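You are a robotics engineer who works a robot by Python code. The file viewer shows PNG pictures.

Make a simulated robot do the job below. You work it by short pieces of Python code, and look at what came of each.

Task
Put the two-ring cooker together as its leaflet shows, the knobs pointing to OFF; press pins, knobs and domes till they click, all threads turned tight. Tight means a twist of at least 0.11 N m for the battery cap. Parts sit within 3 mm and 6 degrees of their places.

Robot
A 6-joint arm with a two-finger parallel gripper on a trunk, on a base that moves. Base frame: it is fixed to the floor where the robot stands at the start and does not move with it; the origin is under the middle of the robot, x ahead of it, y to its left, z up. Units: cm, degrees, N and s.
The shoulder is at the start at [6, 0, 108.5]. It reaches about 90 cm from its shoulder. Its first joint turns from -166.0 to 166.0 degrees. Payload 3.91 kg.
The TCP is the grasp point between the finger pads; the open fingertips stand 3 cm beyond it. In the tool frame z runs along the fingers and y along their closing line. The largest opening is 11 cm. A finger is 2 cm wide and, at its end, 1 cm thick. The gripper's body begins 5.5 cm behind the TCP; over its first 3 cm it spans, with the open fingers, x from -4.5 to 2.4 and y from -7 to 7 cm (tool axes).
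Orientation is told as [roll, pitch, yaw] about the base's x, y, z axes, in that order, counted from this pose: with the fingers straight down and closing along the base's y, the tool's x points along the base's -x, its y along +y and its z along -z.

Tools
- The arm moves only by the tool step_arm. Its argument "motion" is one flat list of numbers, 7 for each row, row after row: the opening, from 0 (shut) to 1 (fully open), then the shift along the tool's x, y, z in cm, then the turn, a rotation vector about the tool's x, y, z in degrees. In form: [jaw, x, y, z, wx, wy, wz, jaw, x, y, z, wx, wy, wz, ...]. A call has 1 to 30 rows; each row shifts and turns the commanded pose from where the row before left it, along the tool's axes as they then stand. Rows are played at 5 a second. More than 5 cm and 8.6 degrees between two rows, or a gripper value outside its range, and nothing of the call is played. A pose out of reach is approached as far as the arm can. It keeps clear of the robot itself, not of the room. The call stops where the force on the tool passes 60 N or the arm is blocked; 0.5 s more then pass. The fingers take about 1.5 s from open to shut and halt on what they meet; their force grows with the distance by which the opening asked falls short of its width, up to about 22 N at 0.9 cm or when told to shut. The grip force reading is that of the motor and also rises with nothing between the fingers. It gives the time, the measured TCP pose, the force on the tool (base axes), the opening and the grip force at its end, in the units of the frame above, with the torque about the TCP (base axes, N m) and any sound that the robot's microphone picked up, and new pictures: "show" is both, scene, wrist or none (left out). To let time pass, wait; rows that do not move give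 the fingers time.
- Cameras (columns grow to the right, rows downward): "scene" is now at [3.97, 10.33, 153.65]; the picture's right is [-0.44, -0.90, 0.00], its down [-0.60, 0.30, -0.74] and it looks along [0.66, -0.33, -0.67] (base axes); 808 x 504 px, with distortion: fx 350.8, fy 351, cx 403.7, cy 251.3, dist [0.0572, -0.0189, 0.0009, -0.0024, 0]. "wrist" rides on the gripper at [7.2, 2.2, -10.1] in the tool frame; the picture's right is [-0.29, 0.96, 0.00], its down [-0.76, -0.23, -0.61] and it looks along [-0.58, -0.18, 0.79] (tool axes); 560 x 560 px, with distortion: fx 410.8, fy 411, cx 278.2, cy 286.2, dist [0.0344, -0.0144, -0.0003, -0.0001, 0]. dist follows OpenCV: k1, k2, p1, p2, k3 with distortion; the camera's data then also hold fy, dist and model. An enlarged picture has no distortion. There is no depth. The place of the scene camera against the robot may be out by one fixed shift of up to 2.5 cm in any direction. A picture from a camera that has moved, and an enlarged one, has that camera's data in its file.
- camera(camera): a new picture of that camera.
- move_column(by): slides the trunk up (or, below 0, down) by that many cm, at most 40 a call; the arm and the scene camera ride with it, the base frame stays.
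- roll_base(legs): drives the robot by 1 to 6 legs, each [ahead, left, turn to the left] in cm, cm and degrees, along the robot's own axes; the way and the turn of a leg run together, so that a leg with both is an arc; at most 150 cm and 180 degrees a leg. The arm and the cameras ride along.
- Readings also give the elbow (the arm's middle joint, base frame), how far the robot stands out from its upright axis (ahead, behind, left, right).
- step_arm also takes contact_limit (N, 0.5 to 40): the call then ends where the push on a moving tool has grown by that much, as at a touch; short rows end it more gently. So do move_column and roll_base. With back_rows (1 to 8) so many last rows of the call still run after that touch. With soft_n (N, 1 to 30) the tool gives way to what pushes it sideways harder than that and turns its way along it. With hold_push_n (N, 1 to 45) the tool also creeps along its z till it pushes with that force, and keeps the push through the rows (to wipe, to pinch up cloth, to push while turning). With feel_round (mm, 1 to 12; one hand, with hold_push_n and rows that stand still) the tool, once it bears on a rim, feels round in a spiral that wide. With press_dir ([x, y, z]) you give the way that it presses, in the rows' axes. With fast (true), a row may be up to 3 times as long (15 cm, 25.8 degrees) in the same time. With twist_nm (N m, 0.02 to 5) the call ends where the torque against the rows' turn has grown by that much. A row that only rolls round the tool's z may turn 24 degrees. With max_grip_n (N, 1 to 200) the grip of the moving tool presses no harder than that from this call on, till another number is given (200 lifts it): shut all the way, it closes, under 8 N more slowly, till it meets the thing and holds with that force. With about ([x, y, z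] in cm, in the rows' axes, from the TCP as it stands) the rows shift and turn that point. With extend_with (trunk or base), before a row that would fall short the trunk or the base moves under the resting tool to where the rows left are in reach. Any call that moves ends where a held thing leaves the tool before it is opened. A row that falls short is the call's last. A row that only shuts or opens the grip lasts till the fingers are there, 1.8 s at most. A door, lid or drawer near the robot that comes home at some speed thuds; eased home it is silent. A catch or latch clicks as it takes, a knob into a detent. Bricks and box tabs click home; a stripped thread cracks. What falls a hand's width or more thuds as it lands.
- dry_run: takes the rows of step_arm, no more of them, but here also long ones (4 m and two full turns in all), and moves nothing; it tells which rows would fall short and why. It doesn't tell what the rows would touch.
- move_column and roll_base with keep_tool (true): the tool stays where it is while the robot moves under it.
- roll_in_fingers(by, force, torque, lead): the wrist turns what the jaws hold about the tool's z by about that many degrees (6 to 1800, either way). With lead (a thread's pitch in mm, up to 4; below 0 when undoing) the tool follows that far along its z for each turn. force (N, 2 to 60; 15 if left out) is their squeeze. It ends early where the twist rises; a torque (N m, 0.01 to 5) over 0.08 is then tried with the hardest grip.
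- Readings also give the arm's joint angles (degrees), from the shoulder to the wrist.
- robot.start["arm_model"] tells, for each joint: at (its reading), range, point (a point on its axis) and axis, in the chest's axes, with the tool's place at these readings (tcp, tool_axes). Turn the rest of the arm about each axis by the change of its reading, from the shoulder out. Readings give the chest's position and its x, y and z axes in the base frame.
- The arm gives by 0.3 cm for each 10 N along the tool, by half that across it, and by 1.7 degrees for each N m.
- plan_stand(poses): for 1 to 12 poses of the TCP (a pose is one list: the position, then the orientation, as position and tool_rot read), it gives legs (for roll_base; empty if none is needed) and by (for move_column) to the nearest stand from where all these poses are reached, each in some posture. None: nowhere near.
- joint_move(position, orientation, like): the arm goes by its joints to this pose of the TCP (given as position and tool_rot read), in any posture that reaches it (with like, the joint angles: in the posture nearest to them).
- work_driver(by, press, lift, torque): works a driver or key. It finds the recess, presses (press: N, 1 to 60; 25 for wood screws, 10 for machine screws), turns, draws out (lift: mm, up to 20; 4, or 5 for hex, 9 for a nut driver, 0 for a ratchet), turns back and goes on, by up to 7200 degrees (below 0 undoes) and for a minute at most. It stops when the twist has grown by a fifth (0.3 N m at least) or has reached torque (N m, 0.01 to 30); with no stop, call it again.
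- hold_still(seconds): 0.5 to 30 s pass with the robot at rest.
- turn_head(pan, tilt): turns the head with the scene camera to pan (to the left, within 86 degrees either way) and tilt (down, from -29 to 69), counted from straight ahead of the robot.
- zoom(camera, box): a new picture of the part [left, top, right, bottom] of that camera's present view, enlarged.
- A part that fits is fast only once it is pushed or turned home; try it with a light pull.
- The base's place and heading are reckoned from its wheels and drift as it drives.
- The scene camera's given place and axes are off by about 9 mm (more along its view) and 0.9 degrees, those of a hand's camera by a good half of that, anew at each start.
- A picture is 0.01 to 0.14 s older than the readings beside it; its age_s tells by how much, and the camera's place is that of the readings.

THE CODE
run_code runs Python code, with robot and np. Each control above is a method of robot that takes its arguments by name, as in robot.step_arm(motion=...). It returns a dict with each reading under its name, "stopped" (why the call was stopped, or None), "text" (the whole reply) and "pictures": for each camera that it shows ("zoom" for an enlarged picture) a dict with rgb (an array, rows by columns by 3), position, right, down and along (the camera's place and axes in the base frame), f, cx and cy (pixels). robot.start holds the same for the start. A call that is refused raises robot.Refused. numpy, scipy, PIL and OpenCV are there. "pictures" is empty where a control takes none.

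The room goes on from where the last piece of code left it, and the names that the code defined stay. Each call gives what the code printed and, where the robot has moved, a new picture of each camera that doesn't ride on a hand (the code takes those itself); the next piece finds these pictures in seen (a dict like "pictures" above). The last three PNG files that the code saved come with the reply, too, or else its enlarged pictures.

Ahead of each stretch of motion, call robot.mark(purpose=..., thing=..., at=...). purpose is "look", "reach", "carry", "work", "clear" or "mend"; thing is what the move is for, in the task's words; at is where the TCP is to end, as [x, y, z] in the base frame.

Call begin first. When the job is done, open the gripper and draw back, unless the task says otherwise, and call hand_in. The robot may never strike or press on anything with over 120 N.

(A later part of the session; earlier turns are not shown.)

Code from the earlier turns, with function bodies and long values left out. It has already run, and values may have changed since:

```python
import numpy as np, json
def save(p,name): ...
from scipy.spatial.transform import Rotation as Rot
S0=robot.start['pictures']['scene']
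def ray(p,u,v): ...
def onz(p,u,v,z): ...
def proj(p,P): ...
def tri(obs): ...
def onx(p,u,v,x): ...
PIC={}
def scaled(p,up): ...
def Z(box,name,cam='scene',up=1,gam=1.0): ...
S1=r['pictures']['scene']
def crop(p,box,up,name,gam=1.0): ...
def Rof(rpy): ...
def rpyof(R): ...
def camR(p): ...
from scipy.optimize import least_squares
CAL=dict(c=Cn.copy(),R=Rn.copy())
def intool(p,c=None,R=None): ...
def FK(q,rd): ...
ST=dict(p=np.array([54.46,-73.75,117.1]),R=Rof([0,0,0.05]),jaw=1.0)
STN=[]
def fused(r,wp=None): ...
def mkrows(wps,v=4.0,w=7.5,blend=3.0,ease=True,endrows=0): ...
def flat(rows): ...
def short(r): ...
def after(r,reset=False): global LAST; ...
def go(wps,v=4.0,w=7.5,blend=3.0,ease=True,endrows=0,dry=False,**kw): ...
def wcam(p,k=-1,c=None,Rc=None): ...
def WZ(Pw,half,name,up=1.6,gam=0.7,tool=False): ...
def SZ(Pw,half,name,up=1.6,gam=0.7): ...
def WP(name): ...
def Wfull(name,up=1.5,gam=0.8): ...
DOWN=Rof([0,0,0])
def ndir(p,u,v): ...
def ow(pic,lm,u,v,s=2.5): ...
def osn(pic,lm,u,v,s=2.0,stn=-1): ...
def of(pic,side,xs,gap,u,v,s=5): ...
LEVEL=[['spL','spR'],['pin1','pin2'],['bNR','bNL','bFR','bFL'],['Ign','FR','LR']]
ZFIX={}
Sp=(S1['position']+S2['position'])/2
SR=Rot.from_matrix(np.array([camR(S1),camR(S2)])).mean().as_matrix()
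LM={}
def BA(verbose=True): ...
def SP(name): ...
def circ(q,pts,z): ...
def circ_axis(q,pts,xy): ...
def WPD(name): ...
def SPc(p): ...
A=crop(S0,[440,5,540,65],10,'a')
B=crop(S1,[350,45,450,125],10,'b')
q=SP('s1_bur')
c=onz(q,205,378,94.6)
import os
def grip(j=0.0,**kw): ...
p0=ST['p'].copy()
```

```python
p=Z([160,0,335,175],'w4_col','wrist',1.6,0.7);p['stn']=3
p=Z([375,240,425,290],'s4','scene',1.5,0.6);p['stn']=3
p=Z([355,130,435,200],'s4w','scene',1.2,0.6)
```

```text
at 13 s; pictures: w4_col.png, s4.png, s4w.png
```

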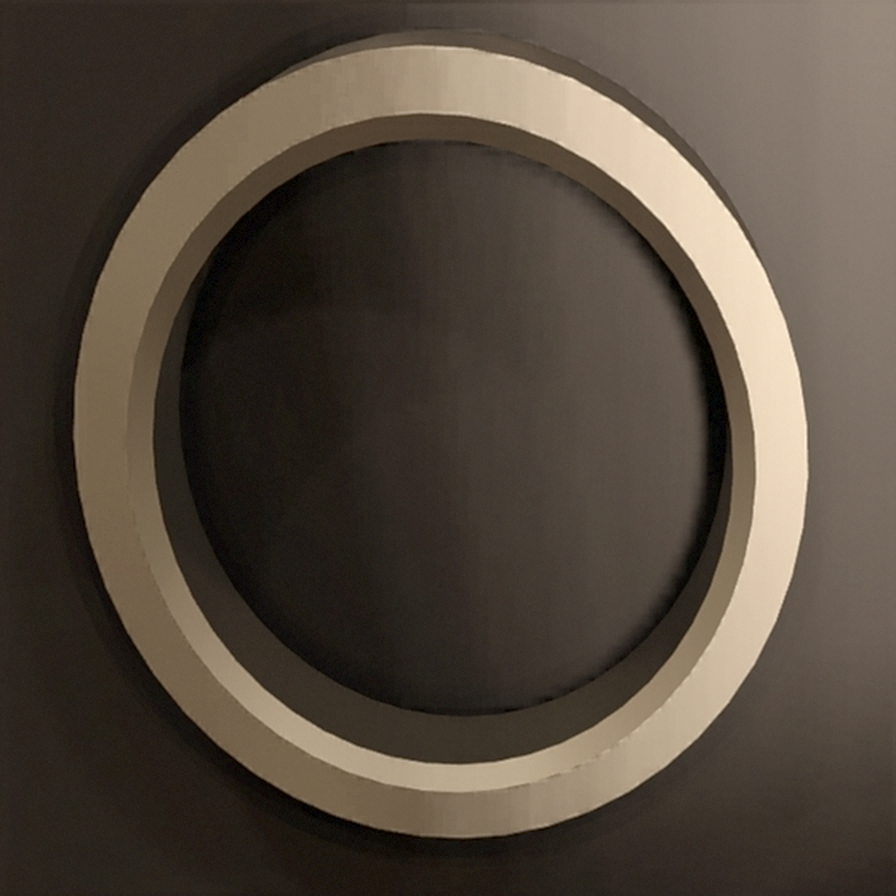

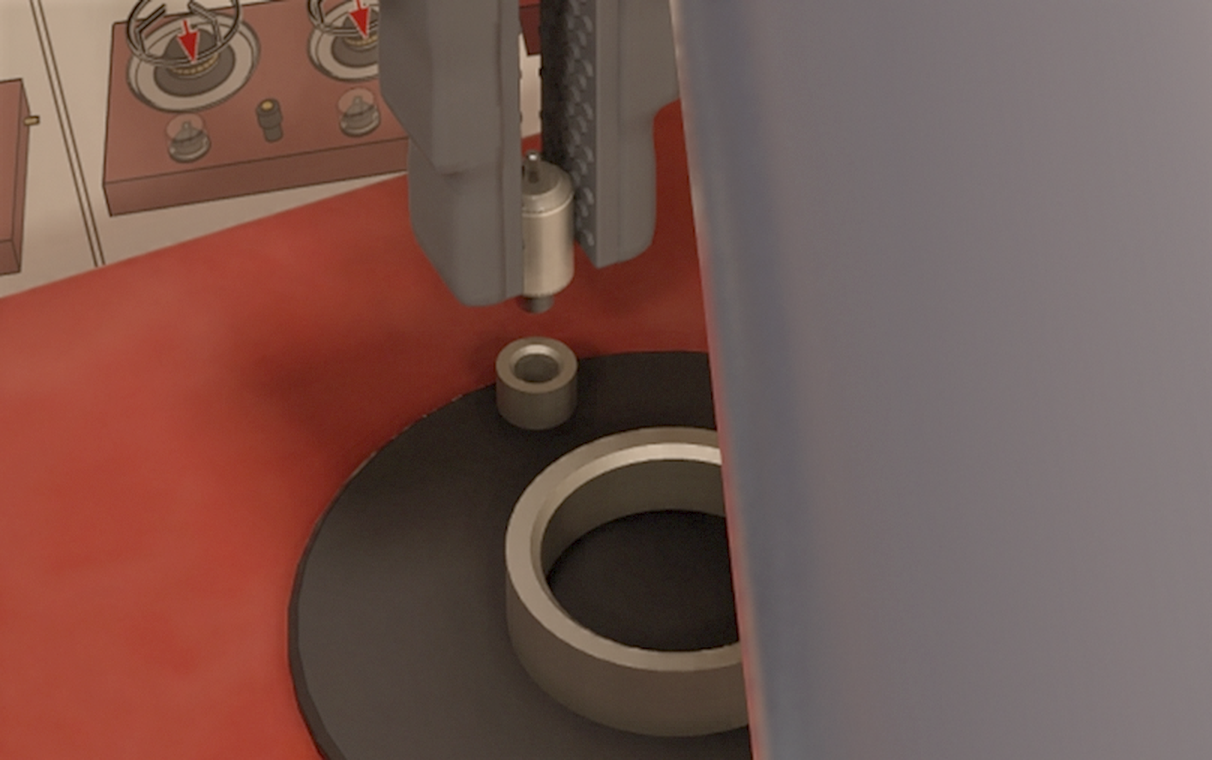

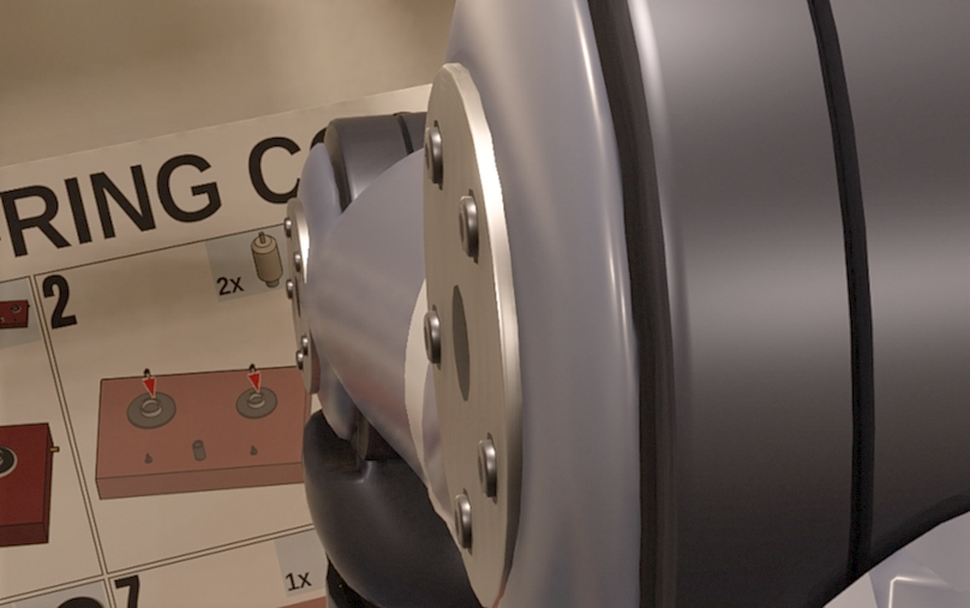

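```python
def oc(pic,lm,pts,z,s=2.5,scene=False):
    q=SP(pic) if scene else WP(pic); c,rad,e=circ(q,pts,z); u,v=proj(q,c)[0]
    (osn if scene else ow)(pic,lm,u,v,s); print(lm,c,round(rad,3),round(e,3)); return c,rad
oc('w4_col','burL',[(74,420),(808,460),(430,45),(455,839),(180,152),(690,170),(200,735),(710,725)],95.08)
oc('s1_bur','burL',[(189,476),(370,478),(277,410),(280,540),(215,429),(345,522)],95.08,2,True)
oc('w4_z','sockL',[(349,372),(534,380),(441,293),(385,443),(500,440),(380,313),(505,318)],94.6)
oc('s4','sockL',[(496,364),(578,366),(537,337),(537,392)],94.6,2,True)
ow('w4_z','held3',455,744); osn('s4','held3',533,156)
ZFIX['held3']=(STN[3]['p'][2]-1.17,0.07)
LEVEL.append(['burL','burR'])
BA()
k=3;D=CAL['D'][k]
print('tip in tool',STN[k]['R'].T@(LM['held3']-STN[k]['p']-D[:3]))
print('offset',LM['sockL']-LM['held3'])
q=intool(PIC['w4_z'])
print('shoulder',circ(q,[(348,665),(445,581),(440,765),(380,602),(510,600),(380,738)],1.85),'bottom',circ(q,[(352,515),(440,436),(380,463),(500,452)],3.6))
```

```text
burL [ 81.02 -58.88  95.08] 2.528 0.019
burL [ 81.03 -59.    95.08] 2.518 0.023
sockL [ 85.93 -58.94  94.6 ] 0.626 0.009
sockL [ 85.86 -59.05  94.6 ] 0.624 0.012
wrist c [  8.01   2.07 -10.51] +- [0.06 0.07 0.07] rot [-0.12  0.12  0.13] +- [0.19 0.23 0.11]
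scene [-0.06 -0.07 -1.56  0.45  0.53 -0.27] +- [0.27 0.44 0.41 0.35 0.29 0.12] finger [0.97 0.08] rms 0.30026253046190626
FR [ 69.06 -85.55  93.58] [0.18 0.21 0.24]
LR [ 64.84 -87.75  93.58] [0.16 0.22 0.24]
bFL [ 75.63 -35.71  87.64] [0.11 0.06 0.16]
bFR [ 75.57 -38.88  87.64] [0.11 0.06 0.16]
bNL [ 63.63 -35.57  87.64] [0.06 0.05 0.16]
bNR [ 63.6  -38.73  87.64] [0.06 0.05 0.16]
bat [ 73.56 -37.26  91.35] [0.26 0.07 0.44]
btn [ 79.4  -37.34  88.97] [0.64 0.11 0.84]
burL [ 80.96 -58.9   95.24] [0.07 0.06 0.12]
burR [ 80.56 -84.37  95.24] [0.16 0.15 0.12]
held3 [ 85.83 -58.91  99.08] [0.08 0.06 0.07]
pin1 [ 69.57 -37.22  90.15] [0.08 0.05 0.14]
pin2 [ 65.57 -37.17  90.15] [0.06 0.05 0.14]
sockL [ 85.85 -58.95  94.72] [0.1  0.06 0.14]
spL [ 64.71 -58.58  95.24] [0.13 0.07 0.21]
spR [ 64.2  -84.08  95.24] [0.14 0.18 0.21]
tube [ 64.51 -71.11  97.18] [0.14 0.09 0.22]
finger res [-0.29 -0.2  -0.15  0.44 -0.2   0.12  0.23  0.33 -0.19 -0.25 -0.25 -0.56
  0.46 -0.27  0.72 -0.24  0.25 -0.23 -0.36  0.82]
{0: array([ 0.02,  0.01,  0.01, -0.  , -0.01,  0.02]), 1: array([-0.02, -0.  ,  0.02,  0.  ,  0.  ,  0.  ]), 2: array([ 0.02,  0.03, -0.01,  0.  , -0.  , -0.01]), 3: array([-0.02, -0.04, -0.01, -0.  ,  0.  , -0.  ])}
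tip in tool [ 0.07 -0.    1.16]
offset [ 0.02 -0.04 -4.36]
shoulder (array([ 0.06, -0.01,  1.85]), np.float64(0.6061492486629609), np.float64(0.020960646549233353)) bottom (array([ 0.04, -0.02,  3.6 ]), np.float64(0.5751555871752846), np.float64(0.008241101656864425))
at 13 s; pictures: none, as the robot has not moved
```

```python
robot.mark(purpose='work',thing='pin',at=[85.87,-59.04,98.2])
p0=ST['p']+[0.02,-0.04,0]
r=go([([p0[0],p0[1],99.2],DOWN,0),([p0[0],p0[1],97.8],DOWN,0)],v=0.3,ease=False,blend=0.01,contact_limit=14)
WZ([0,0,3.6],70,'w5_z',tool=True); Z([375,240,425,290],'s5','scene',1.2,0.6)
```

```text
time=14.7 | position=[85.85, -58.97, 98.24] | tool_rot=[-0.3, 0.1, 0.1] | wrist_force=[0.0, -0.9, 7.3] | wrist_torque=[-0.04, 0.05, 0.0] | finger_gap=1.08 | grip_force=22.0 | joint angles=[16.2, 47.0, 0.0, 67.6, -0.3, 65.3, -16.0] | chest position=[28.14, -44.08, 108.52] | stopped None | ["joints allow a turn about the tool's z of: [180.0, -150.0]", 'heard: snap']
stn 4 cmd [ 85.87 -59.04  97.8 ] [0. 0. 0.] meas [ 85.85 -58.97  98.21] [-0.37  0.13  0.07]
at 15 s; pictures: scene, w5_z.png, s5.png
```

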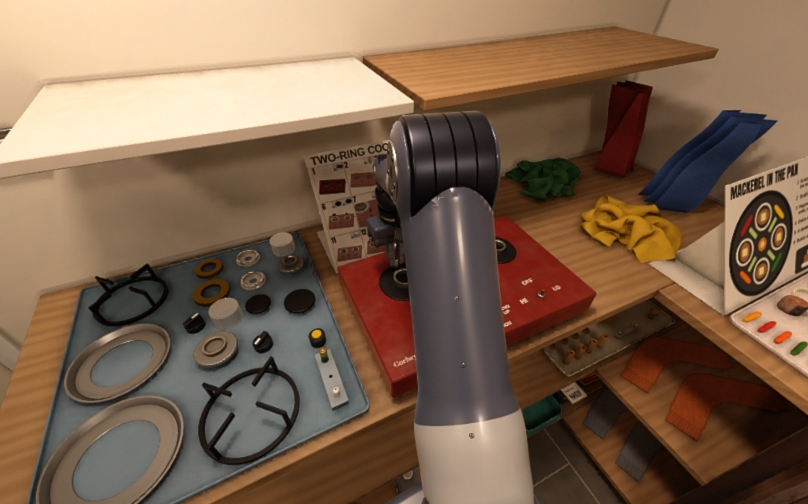

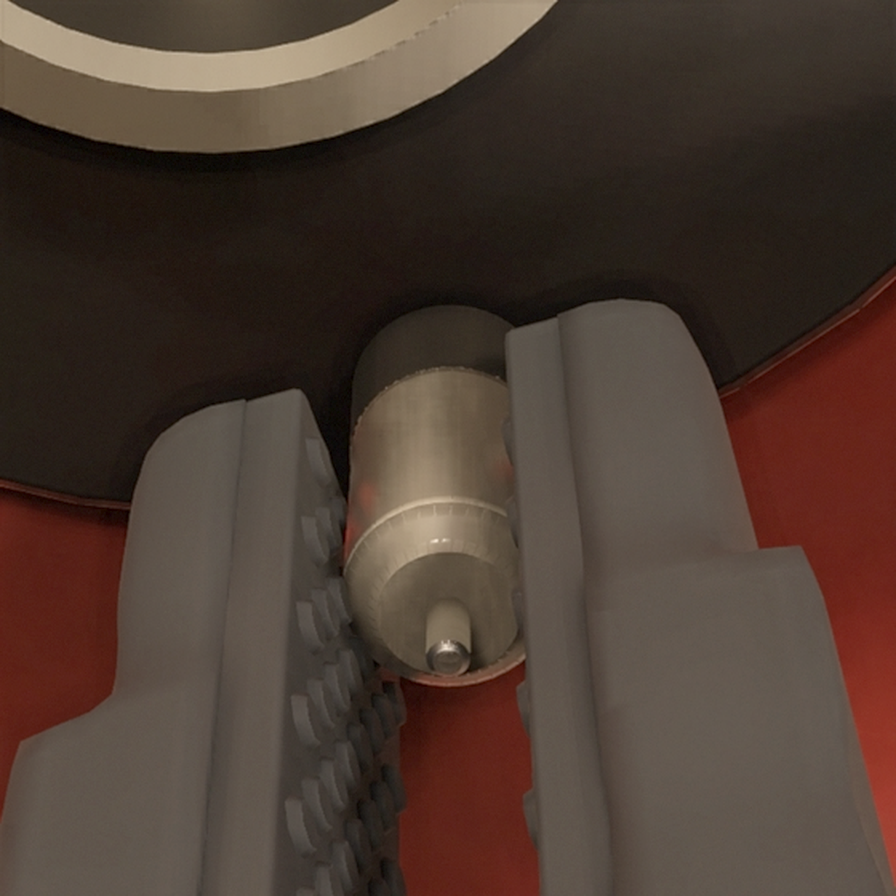

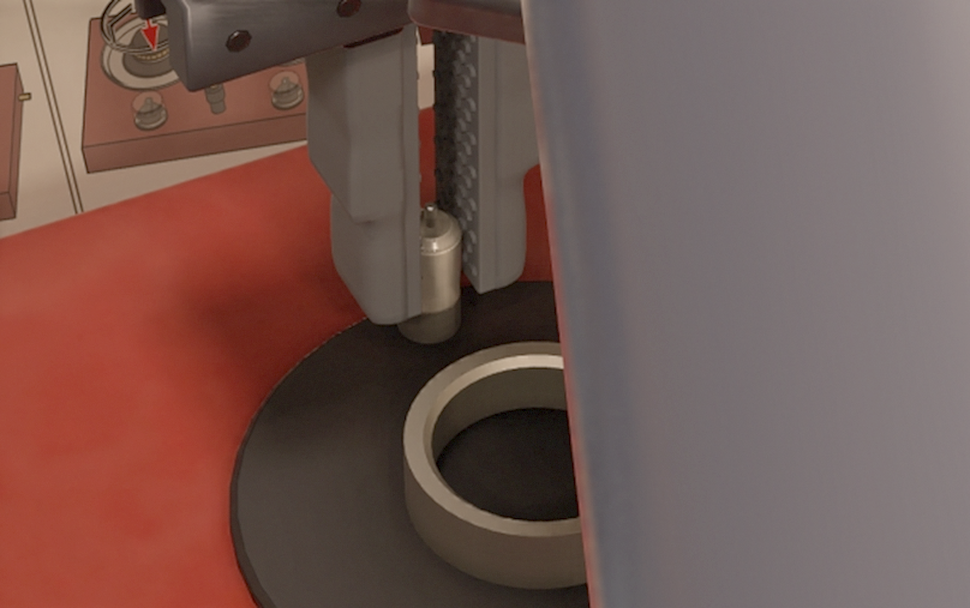

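```python
r=go([(ST['p']+[0,0,0.75],DOWN,0)],v=0.4,ease=False,endrows=2)
```

```text
time=15.5 | position=[85.87, -58.97, 98.25] | tool_rot=[-0.3, 0.4, 0.1] | wrist_force=[0.2, -1.4, -5.6] | wrist_torque=[-0.04, 0.02, -0.03] | finger_gap=1.08 | grip_force=21.8 | joint angles=[16.2, 47.0, 0.0, 67.6, -0.4, 65.6, -16.0] | chest position=[28.22, -44.11, 108.49] | stopped None | ['mean force: [0.55, -1.71, -4.71]', "joints allow a turn about the tool's z of: [180.0, -150.0]"]
stn 5 cmd [ 85.87 -59.04  98.55] [0. 0. 0.] meas [ 85.87 -58.95  98.22] [-0.3   0.38  0.09]
at 16 s; pictures: scene
```

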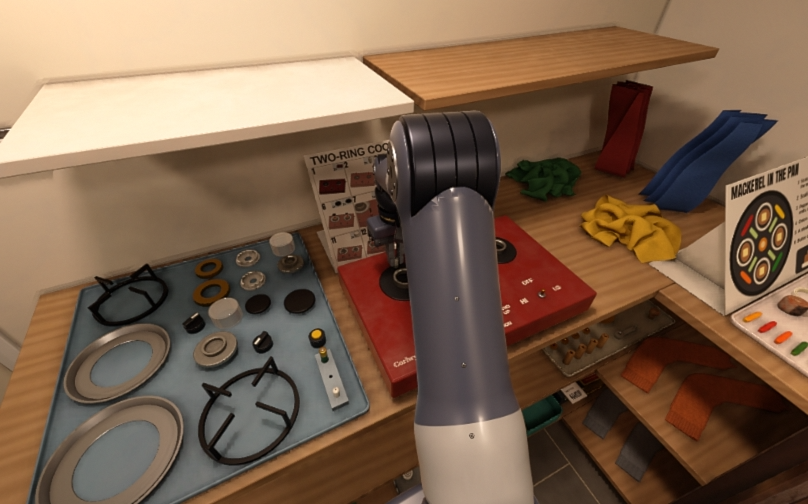

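```python
robot.mark(purpose='clear',thing='pin',at=[83,-59,100.6])
r=grip(0.25)
x,y=LM['pin2'][:2]
robot.mark(purpose='reach',thing='pin',at=[x,y,91.25])
r=go([([85.2,-59,100.6],DOWN,.25),([79,-57,101.3],DOWN,.25),([x+1,y-2,99.5],DOWN,.25),([x,y,95],DOWN,.25),([x,y,91.25],DOWN,.25)],v=3.5,blend=2.5)
WZ(LM['pin2'],70,'w6')
```

```text
time=16.9 | position=[85.96, -58.91, 98.3] | tool_rot=[-0.2, 0.4, 0.1] | wrist_force=[-0.4, -0.4, 1.1] | wrist_torque=[0.0, -0.03, 0.02] | finger_gap=2.77 | grip_force=0.0 | joint angles=[16.1, 47.0, 0.0, 67.5, -0.4, 65.7, -15.9] | chest position=[28.19, -44.08, 108.51] | stopped None | ['mean force: [-0.35, -0.57, -0.22]', "joints allow a turn about the tool's z of: [180.0, -150.0]"]
time=20.6 | position=[65.52, -37.19, 91.21] | tool_rot=[0.0, 0.2, 0.1] | wrist_force=[0.4, 0.0, 0.7] | wrist_torque=[-0.01, 0.0, 0.01] | finger_gap=2.77 | grip_force=0.1 | joint angles=[-12.0, 30.6, 0.0, 115.7, 0.0, 33.7, 12.0] | chest position=[28.14, -44.03, 108.5] | stopped None | ["joints allow a turn about the tool's z of: [160.0, -180.0]"]
stn 6 cmd [ 65.57 -37.17  91.25] [0. 0. 0.] meas [ 65.59 -37.19  91.2 ] [-0.01  0.15  0.1 ]
at 21 s; pictures: scene, w6.png
```

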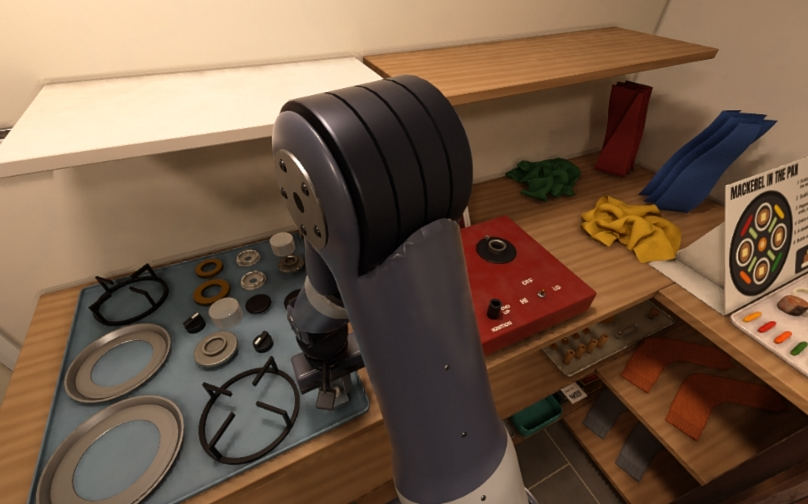

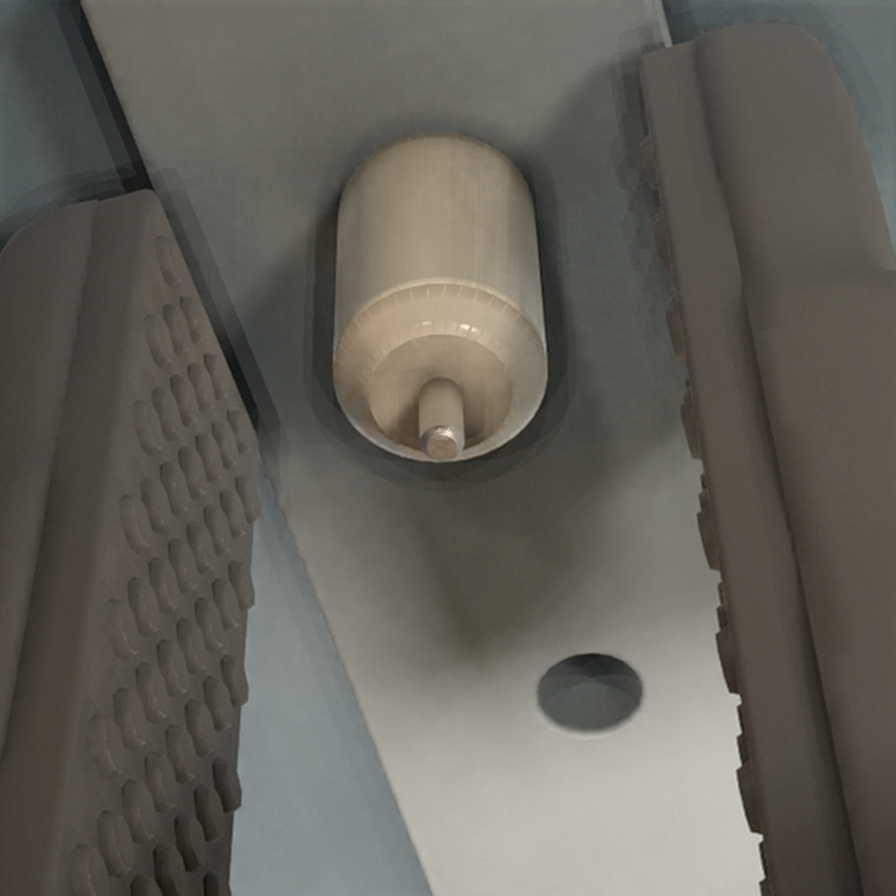

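```python
ow('w6','pin2',442,446)
t=onz(SP('s1_bur'),945,159,94.7); print(t)
r=grip(0)
robot.mark(purpose='carry',thing='pin',at=[t[0],t[1],98.2])
p0=ST['p'].copy()
r=go([(p0+[0,0,3],DOWN,0),(p0+[1.5,-2,8.5],DOWN,0),([73,-54,101],DOWN,0),([80,-75,100.8],DOWN,0),([t[0]+0.05,t[1]-0.08,100.0],DOWN,0)],v=4,blend=4)
WZ([0,0,4.6],70,'w7_z',tool=True); WZ(LM['burR'],85,'w7_col')
```

```text
[ 84.63 -84.34  94.7 ]
time=21.4 | position=[65.47, -37.14, 91.26] | tool_rot=[-0.1, 0.2, 0.1] | wrist_force=[-0.8, -1.2, 0.4] | wrist_torque=[0.01, 0.02, 0.0] | finger_gap=1.07 | grip_force=22.0 | joint angles=[-12.1, 30.6, 0.0, 115.7, -0.1, 33.9, 12.2] | chest position=[28.22, -43.86, 108.54] | stopped None | ['mean force: [-0.2, -0.14, 0.12]', "joints allow a turn about the tool's z of: [160.0, -180.0]"]
time=25.6 | position=[84.6, -84.33, 100.02] | tool_rot=[0.0, 0.2, 0.1] | wrist_force=[-0.4, -0.8, 0.3] | wrist_torque=[-0.02, -0.01, -0.01] | finger_gap=1.07 | grip_force=22.0 | joint angles=[38.7, 64.2, 0.0, 31.8, -0.1, 84.0, -38.7] | chest position=[28.18, -44.01, 108.54] | stopped None | ["joints allow a turn about the tool's z of: [210.0, -130.0]"]
stn 7 cmd [ 84.68 -84.42 100.  ] [0. 0. 0.] meas [ 84.58 -84.27  99.97] [-0.05  0.17  0.07]
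at 26 s; pictures: scene, w7_z.png, w7_col.png
```

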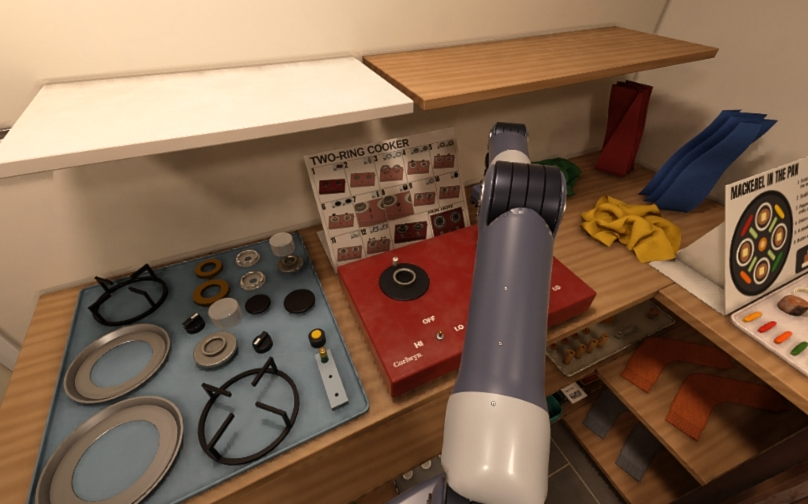

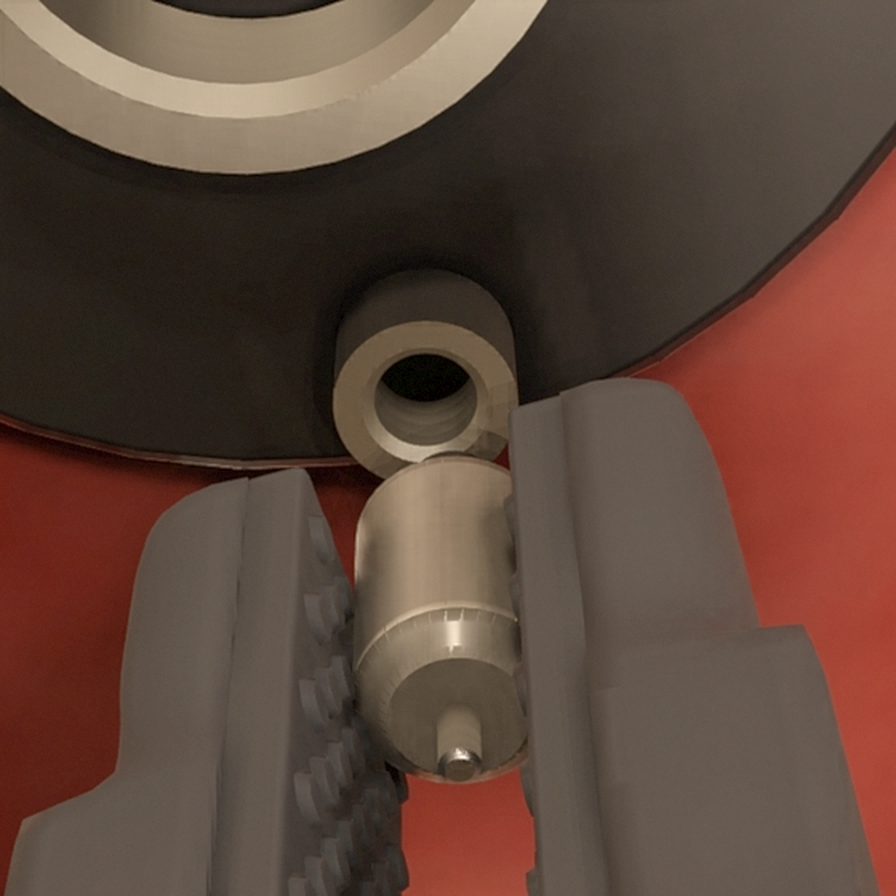

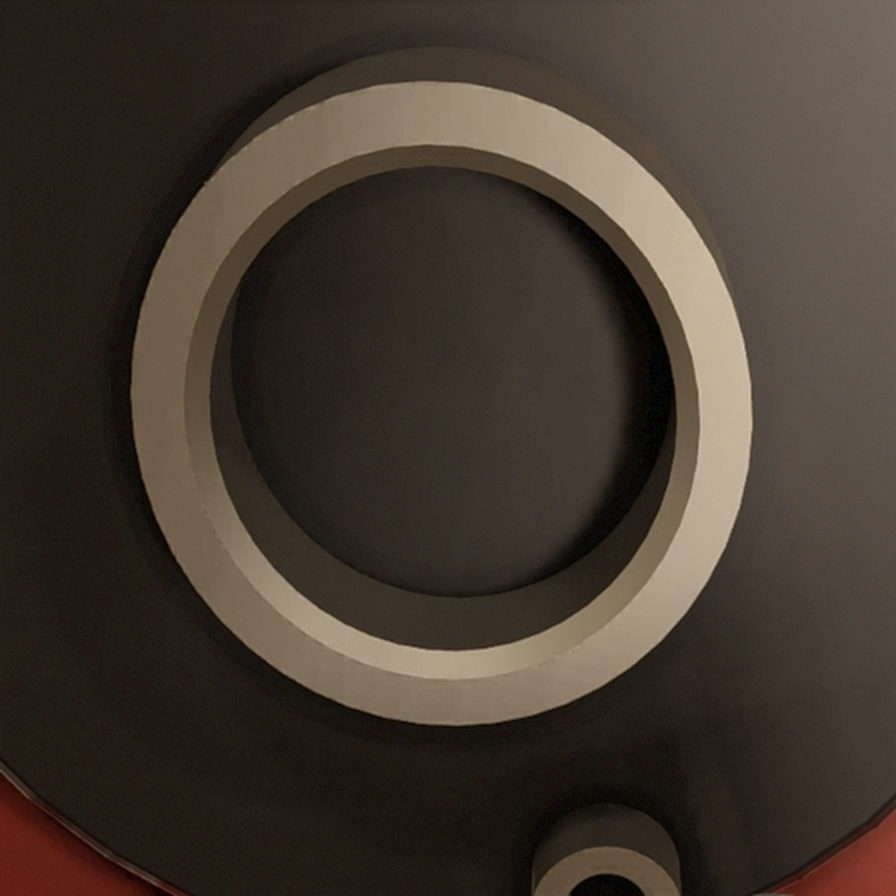

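```python
oc('w7_col','burR',[(131,390),(753,420),(432,81),(452,725),(228,162),(650,175),(230,630),(670,630)],95.24)
oc('w7_z','sockR',[(333,402),(518,405),(426,320),(380,478),(365,342),(490,345)],94.7)
osn('s1_bur','sockR',945,159)
LEVEL.append(['sockL','sockR'])
ZFIX['sockL']=(98.25-3.62,0.08)
BA()
k=7;D=CAL['D'][k]; Pt=STN[k]['p']+D[:3]
q=intool(PIC['w7_z'])
print('tip',onz(q,459,767,1.1),'shoulder',circ(q,[(357,680),(450,607),(450,782),(385,627),(515,625),(385,753)],1.8))
print('socket in tool',STN[k]['R'].T@(LM['sockR']-Pt))
```

```text
burR [ 80.47 -84.37  95.24] 2.097 0.007
sockR [ 84.59 -84.43  94.7 ] 0.62 0.008
wrist c [  8.     2.07 -10.52] +- [0.05 0.05 0.06] rot [-0.06  0.09  0.13] +- [0.16 0.16 0.1 ]
scene [-0.03 -0.1  -1.5   0.4   0.54 -0.24] +- [0.24 0.35 0.35 0.28 0.24 0.1 ] finger [0.97 0.08] rms 0.2931048092202561
FR [ 69.01 -85.53  93.6 ] [0.14 0.15 0.21]
LR [ 64.79 -87.74  93.6 ] [0.13 0.15 0.21]
bFL [ 75.62 -35.72  87.63] [0.11 0.05 0.15]
bFR [ 75.56 -38.89  87.63] [0.11 0.05 0.15]
bNL [ 63.63 -35.58  87.63] [0.06 0.04 0.15]
bNR [ 63.59 -38.73  87.63] [0.06 0.05 0.15]
bat [ 73.57 -37.27  91.32] [0.26 0.07 0.43]
btn [ 79.41 -37.35  88.94] [0.63 0.1  0.83]
burL [ 80.95 -58.92  95.25] [0.06 0.05 0.09]
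burR [ 80.49 -84.36  95.25] [0.07 0.06 0.09]
held3 [ 85.83 -58.94  99.07] [0.07 0.05 0.07]
pin1 [ 69.57 -37.23  90.14] [0.08 0.04 0.12]
pin2 [ 65.57 -37.18  90.14] [0.06 0.04 0.12]
sockL [ 85.88 -58.99  94.64] [0.07 0.05 0.07]
sockR [ 84.63 -84.42  94.64] [0.07 0.06 0.07]
spL [ 64.68 -58.59  95.26] [0.1  0.06 0.17]
spR [ 64.15 -84.08  95.26] [0.1  0.11 0.17]
tube [ 64.47 -71.12  97.2 ] [0.11 0.06 0.18]
finger res [-0.26 -0.14 -0.15  0.48 -0.22  0.06  0.25  0.28 -0.19 -0.23 -0.25 -0.55
  0.45 -0.28  0.72 -0.22  0.25 -0.23 -0.37  0.82]
{0: array([ 0.01,  0.01,  0.01,  0.  , -0.01,  0.01]), 1: array([-0.02, -0.01,  0.02,  0.  ,  0.  ,  0.  ]), 2: array([ 0.01,  0.02, -0.02,  0.  , -0.  , -0.01]), 3: array([-0.03, -0.06, -0.01, -0.01,  0.  , -0.  ]), 6: array([ 0.01,  0.02,  0.  ,  0.  , -0.  , -0.  ]), 7: array([ 0.02,  0.01,  0.  ,  0.  , -0.  ,  0.  ])}
tip [-0.04 -0.01  1.1 ] shoulder (array([-0.04, -0.02,  1.8 ]), np.float64(0.5823699987476039), np.float64(0.023763711940490095))
socket in tool [-0.05 -0.16  5.33]
at 26 s; pictures: none, as the robot has not moved
```

```python
robot.mark(purpose='work',thing='pin',at=[84.65,-84.45,98.2])
p0=ST['p']+[0.01,-0.14,0]
r=go([([p0[0],p0[1],99.4],DOWN,0),([p0[0],p0[1],97.75],DOWN,0)],v=0.3,ease=False,blend=0.01,contact_limit=14)
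WZ([0,0,3.6],70,'w8_z',tool=True)
if 'snap' in r['text'] or 'click' in r['text']:
    r=go([([p0[0],p0[1],98.5],DOWN,0)],v=0.4,ease=False,endrows=2)
```

```text
time=27.6 | position=[84.65, -84.48, 98.14] | tool_rot=[-0.1, 0.1, 0.1] | wrist_force=[-1.0, 0.0, 7.1] | wrist_torque=[0.04, 0.02, 0.04] | finger_gap=1.07 | grip_force=22.5 | joint angles=[38.8, 65.4, 0.0, 32.8, 0.0, 81.8, -38.8] | chest position=[28.14, -43.98, 108.55] | stopped None | ["joints allow a turn about the tool's z of: [210.0, -130.0]", 'heard: snap']
stn 8 cmd [ 84.69 -84.56  97.75] [0. 0. 0.] meas [ 84.64 -84.46  98.17] [-0.08  0.04  0.13]
time=28.6 | position=[84.64, -84.5, 98.21] | tool_rot=[0.1, 0.3, 0.1] | wrist_force=[-1.2, 1.7, -5.7] | wrist_torque=[0.04, 0.05, -0.02] | finger_gap=1.07 | grip_force=22.2 | joint angles=[38.8, 65.3, 0.0, 32.6, -0.1, 82.3, -38.8] | chest position=[28.21, -44.03, 108.54] | stopped None | ['mean force: [-0.75, 1.24, -6.36]', "joints allow a turn about the tool's z of: [210.0, -130.0]"]
stn 9 cmd [ 84.69 -84.56  98.5 ] [0. 0. 0.] meas [ 84.61 -84.47  98.27] [0.05 0.29 0.11]
at 29 s; pictures: scene, w8_z.png
```

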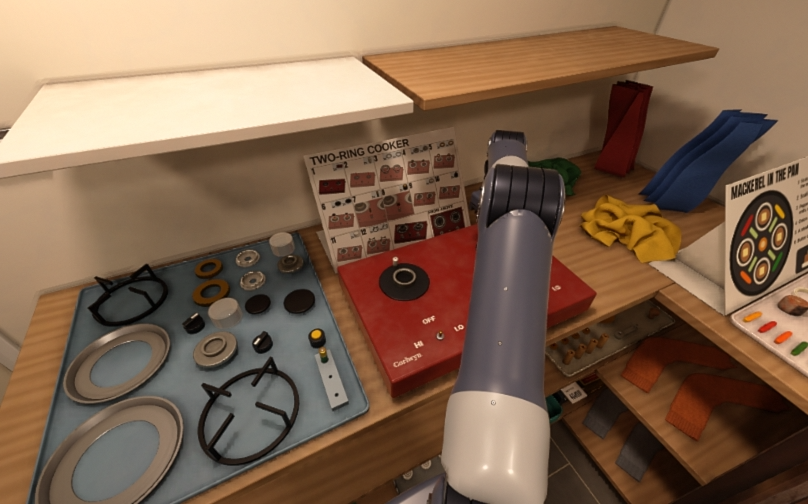

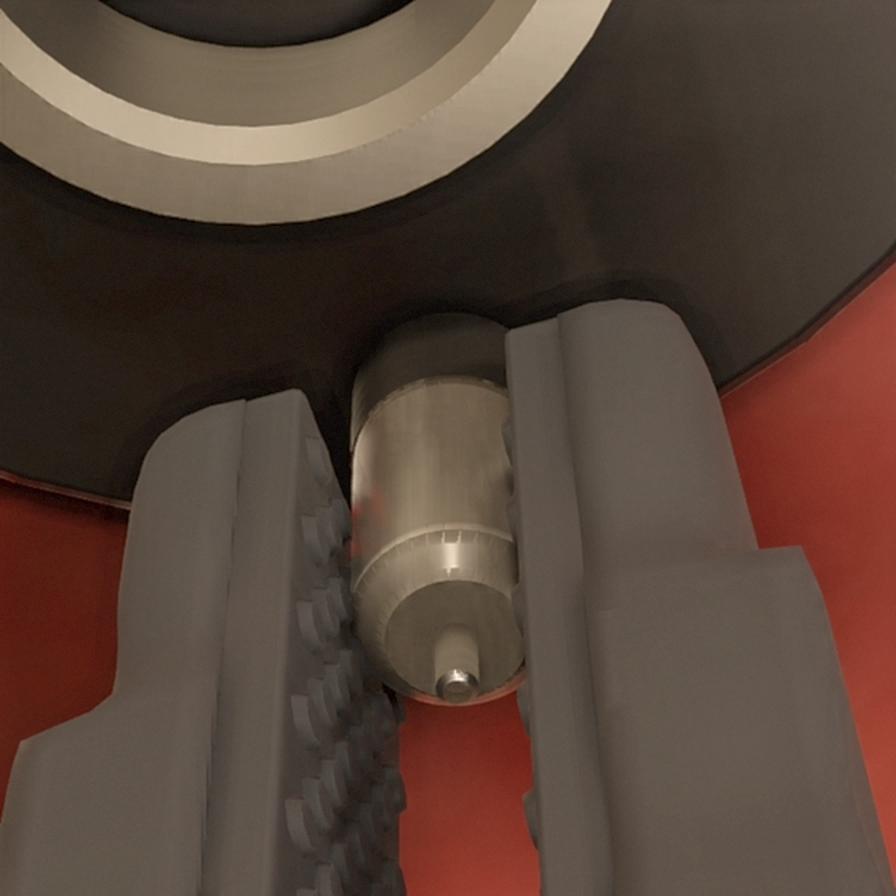

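```python
Z([30,385,200,504],'s9_big',up=1.7,gam=0.8)
Z([58,315,180,410],'s9_small',up=1.7,gam=0.8)
Z([190,350,310,470],'s9_supb',up=1.7,gam=0.7)
q=WPD('w3_pin2'); o,d=ray(q,147,160); t_=((LM['bNR'][:2]-o[:2])@d[:2])/(d[:2]@d[:2]); print('tray floor',o+t_*d)
q=SP('s1_blk'); o,d=ray(q,629,773); t_=((LM['bNL'][:2]-o[:2])@d[:2])/(d[:2]@d[:2]); print('tray floor',o+t_*d)
```

```text
tray floor [ 63.58 -38.74  86.26]
tray floor [ 63.63 -35.58  86.34]
at 29 s; pictures: s9_big.png, s9_small.png, s9_supb.png
```

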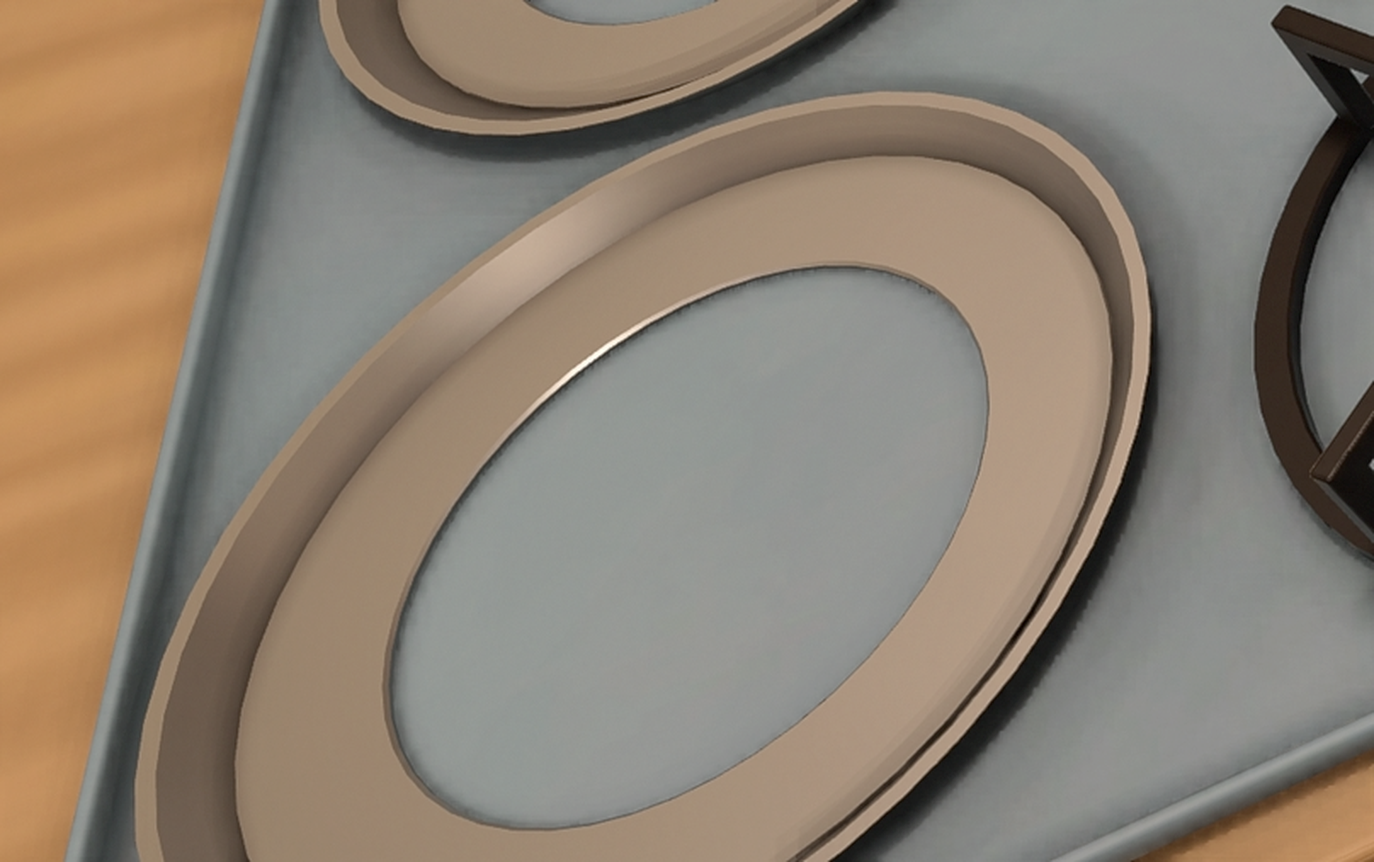

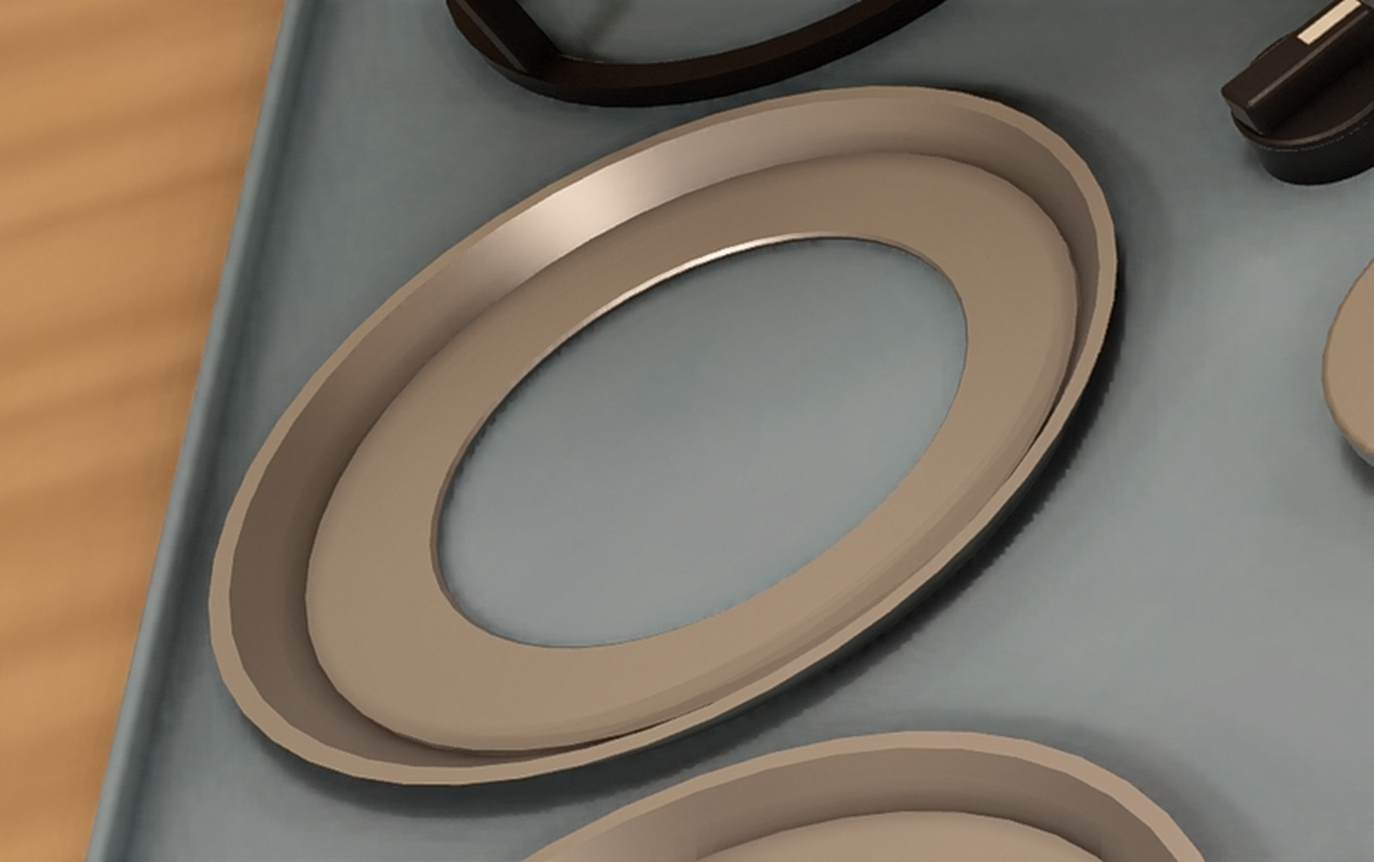

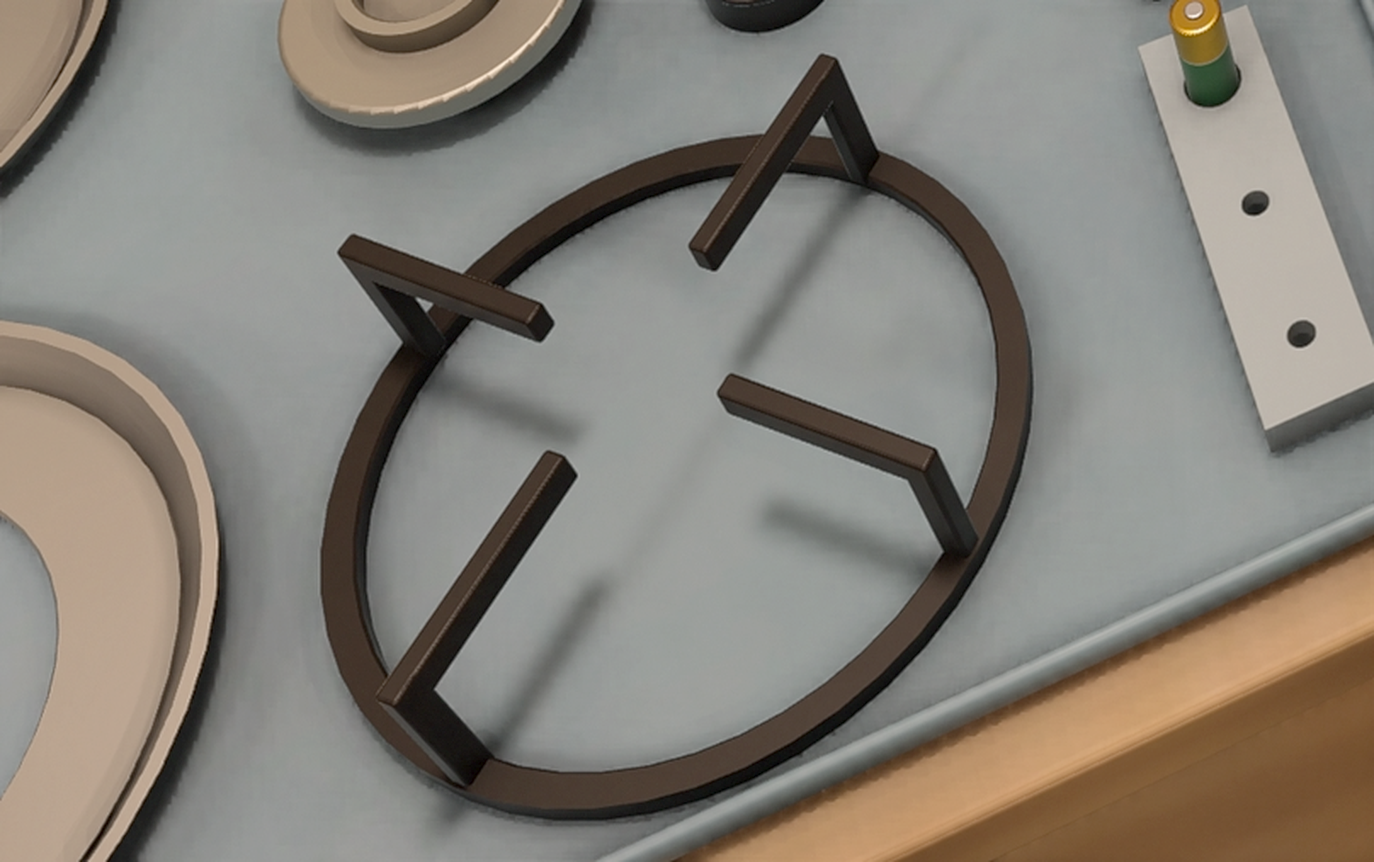

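```python
ZT=86.3
q=SP('s9_big')
cB,rB,e=circ(q,[(383,685),(989,400),(840,261),(530,830),(560,378),(830,695),(940,288),(420,790)],ZT+0.15);print('big hole',cB,rB,e)
print(' floor',circ_axis(q,[(236,770),(1112,370),(890,156),(560,265),(350,450),(1050,208)],cB[:2]))
print(' rim outer',circ_axis(q,[(136,790),(1151,320),(895,91),(520,228),(250,490),(1060,610),(900,800),(1070,145)],cB[:2]))
print(' rim inner',circ_axis(q,[(156,780),(1135,320),(895,107),(530,235),(262,495),(1050,595)],cB[:2]))
q=SP('s9_small')
cS,rS,e=circ(q,[(431,535),(968,335),(835,232),(565,648),(620,295),(800,572)],ZT+0.15);print('small hole',cS,rS,e)
print(' floor',circ_axis(q,[(306,595),(1077,290),(890,152),(560,253),(510,751)],cS[:2]))
print(' rim outer',circ_axis(q,[(209,600),(1116,260),(885,86),(520,203),(445,785),(900,607)],cS[:2]))
q=SP('s9_supb')
c,rad,e=circ(q,[(321,580),(1025,380),(770,134),(585,808),(520,228),(860,688)],ZT+0.5);print('support big outer',c,rad,e)
print(' inner',circ_axis(q,[(355,575),(997,380),(585,772),(840,667),(640,190)],c[:2]))
PARTS={}
q=SP('s1_mid')
c,rad,e=circ(q,[(319,455),(634,375),(525,303),(425,523),(420,338),(560,470)],ZT+1.0);print('ring big',c,rad,e,'hole',circ_axis(q,[(386,432),(567,388),(510,348),(445,474)],c[:2]),'foot',circ_axis(q,[(430,549),(647,400),(620,457),(350,525)],c[:2]));PARTS['ringB']=c
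c,rad,e=circ(q,[(336,228),(572,175),(495,123),(410,274),(410,148),(520,243)],ZT+1.0);print('ring small',c,rad,e,'hole',circ_axis(q,[(383,215),(522,180),(480,153),(425,242)],c[:2]),'foot',circ_axis(q,[(420,300),(583,195),(530,268)],c[:2]));PARTS['ringS']=c
c,rad,e=circ(q,[(694,145),(903,105),(775,196),(860,172)],ZT);print('bez far',c,rad,e,'top',circ_axis(q,[(697,118),(884,85),(820,42),(760,163)],c[:2]));PARTS['bezF']=c
c,rad,e=circ(q,[(732,345),(955,300),(815,406),(910,375)],ZT);print('bez near',c,rad,e,'top',circ_axis(q,[(736,322),(936,282),(865,233),(805,372)],c[:2]));PARTS['bezN']=c
q=SP('s1_mid2')
c,rad,e=circ(q,[(420,389),(577,272),(520,355),(345,360)],ZT);print('dome near',c,rad,e,'top',circ_axis(q,[(283,245),(538,178),(452,118),(368,307)],c[:2]));PARTS['domeN']=c
c,rad,e=circ(q,[(594,195),(817,152),(740,91),(670,259)],ZT+1.1);print('cap small',c,rad,e);PARTS['capS']=c
c,rad,e=circ(q,[(928,175),(1204,125),(1092,45),(1040,255)],ZT+1.1);print('cap big',c,rad,e);PARTS['capB']=c
c,rad,e=circ(q,[(162,612),(532,510),(410,410),(290,705),(450,635)],ZT+1.8);print('base big',c,rad,e,'neck',circ_axis(q,[(229,555),(433,505),(365,447),(297,611)],c[:2]));PARTS['baseB']=c
c,rad,e=circ(q,[(740,607),(841,522),(680,578),(810,580)],ZT);print('knob near',c,rad,e);PARTS['knobN']=c
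c,rad,e=circ(q,[(150,431),(261,345),(102,412),(225,402)],ZT);print('knob far',c,rad,e);PARTS['knobF']=c
q=SP('s1_far')
c,rad,e=circ(q,[(540,394),(705,285),(440,355),(650,365)],ZT);print('dome far',c,rad,e,'top',circ_axis(q,[(391,200),(674,160),(563,91),(500,270)],c[:2]));PARTS['domeF']=c
c,rad,e=circ(q,[(489,495),(806,455),(690,368),(605,580)],ZT+1.8);print('base small',c,rad,e,'neck',circ_axis(q,[(548,445),(727,420),(655,374),(620,495)],c[:2]));PARTS['baseS']=c
q=SP('s1_left')
c,rad,e=circ(q,[(467,305),(845,185),(580,369),(750,312)],ZT);print('support small',c,rad,e);PARTS['supS']=c
```

```text
big hole [72.37 -2.08 86.45] 5.998511990089772 0.03439485731225034
 floor (array([86.76,  8.63]), np.float64(0.22482582875924706))
 rim outer (array([87.4 ,  9.84]), np.float64(0.05352543337191662))
 rim inner (array([87.4 ,  9.48]), np.float64(0.06243687892085603))
small hole [92.01 -1.35 86.45] 5.201692793882405 0.04489164882743246
 floor (array([86.51,  7.44]), np.float64(0.051967847165549585))
 rim outer (array([87.43,  8.64]), np.float64(0.0440613368623044))
support big outer [ 70.22 -22.29  86.8 ] 8.41876305176299 0.042319820578544665
 inner (array([86.71,  7.65]), np.float64(0.05383909666044051))
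ring big [103.79 -18.6   87.3 ] 3.8411894414556786 0.1803170180695015 hole (array([87.29,  2.25]), np.float64(0.024365925649656894)) foot (array([86.45,  4.03]), np.float64(0.06284770531014594))
ring small [112.71 -18.77  87.3 ] 3.0897411962367283 0.09675827821134764 hole (array([87.36,  1.83]), np.float64(0.08760873601968422)) foot (array([86.32,  3.1 ]), np.float64(0.0196229090294171))
bez far [112.7  -27.96  86.3 ] 2.9724264706581325 0.05639328891234241 top (array([87.37,  2.64]), np.float64(0.04020840441633))
bez near [103.73 -27.81  86.3 ] 2.981615473927455 0.005505273994754756 top (array([87.31,  2.65]), np.float64(0.06775504672938393))
dome near [ 94.46 -21.16  86.3 ] 2.94891322025146 0.004109099432435315 top (array([89.8 ,  3.02]), np.float64(0.050035858603423744))
cap small [ 94.77 -27.76  87.4 ] 2.8462154285904444 0.02112315481169258
cap big [ 91.48 -36.56  87.4 ] 3.6263954624215655 0.01948601583518217
base big [ 86.03 -18.31  88.1 ] 3.993889080072319 0.09823068853826555 neck (array([89.09,  2.21]), np.float64(0.042418722560730426))
knob near [ 83.55 -26.83  86.3 ] 1.9233868533119776 0.017182299434608694
knob far [ 95.14 -14.56  86.3 ] 1.91902826952023 0.00859787129903844
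dome far [112.53 -37.3   86.3 ] 2.958706278239002 0.03094730742444529 top (array([90.01,  3.01]), np.float64(0.027229789020487782))
base small [104.36 -37.52  88.1 ] 3.21326097656351 0.009429767848418091 neck (array([89.18,  1.82]), np.float64(0.014939827609527168))
support small [109.77  -2.09  86.3 ] 7.382519359698386 0.06495181232695302
at 29 s; pictures: none, as the robot has not moved
```

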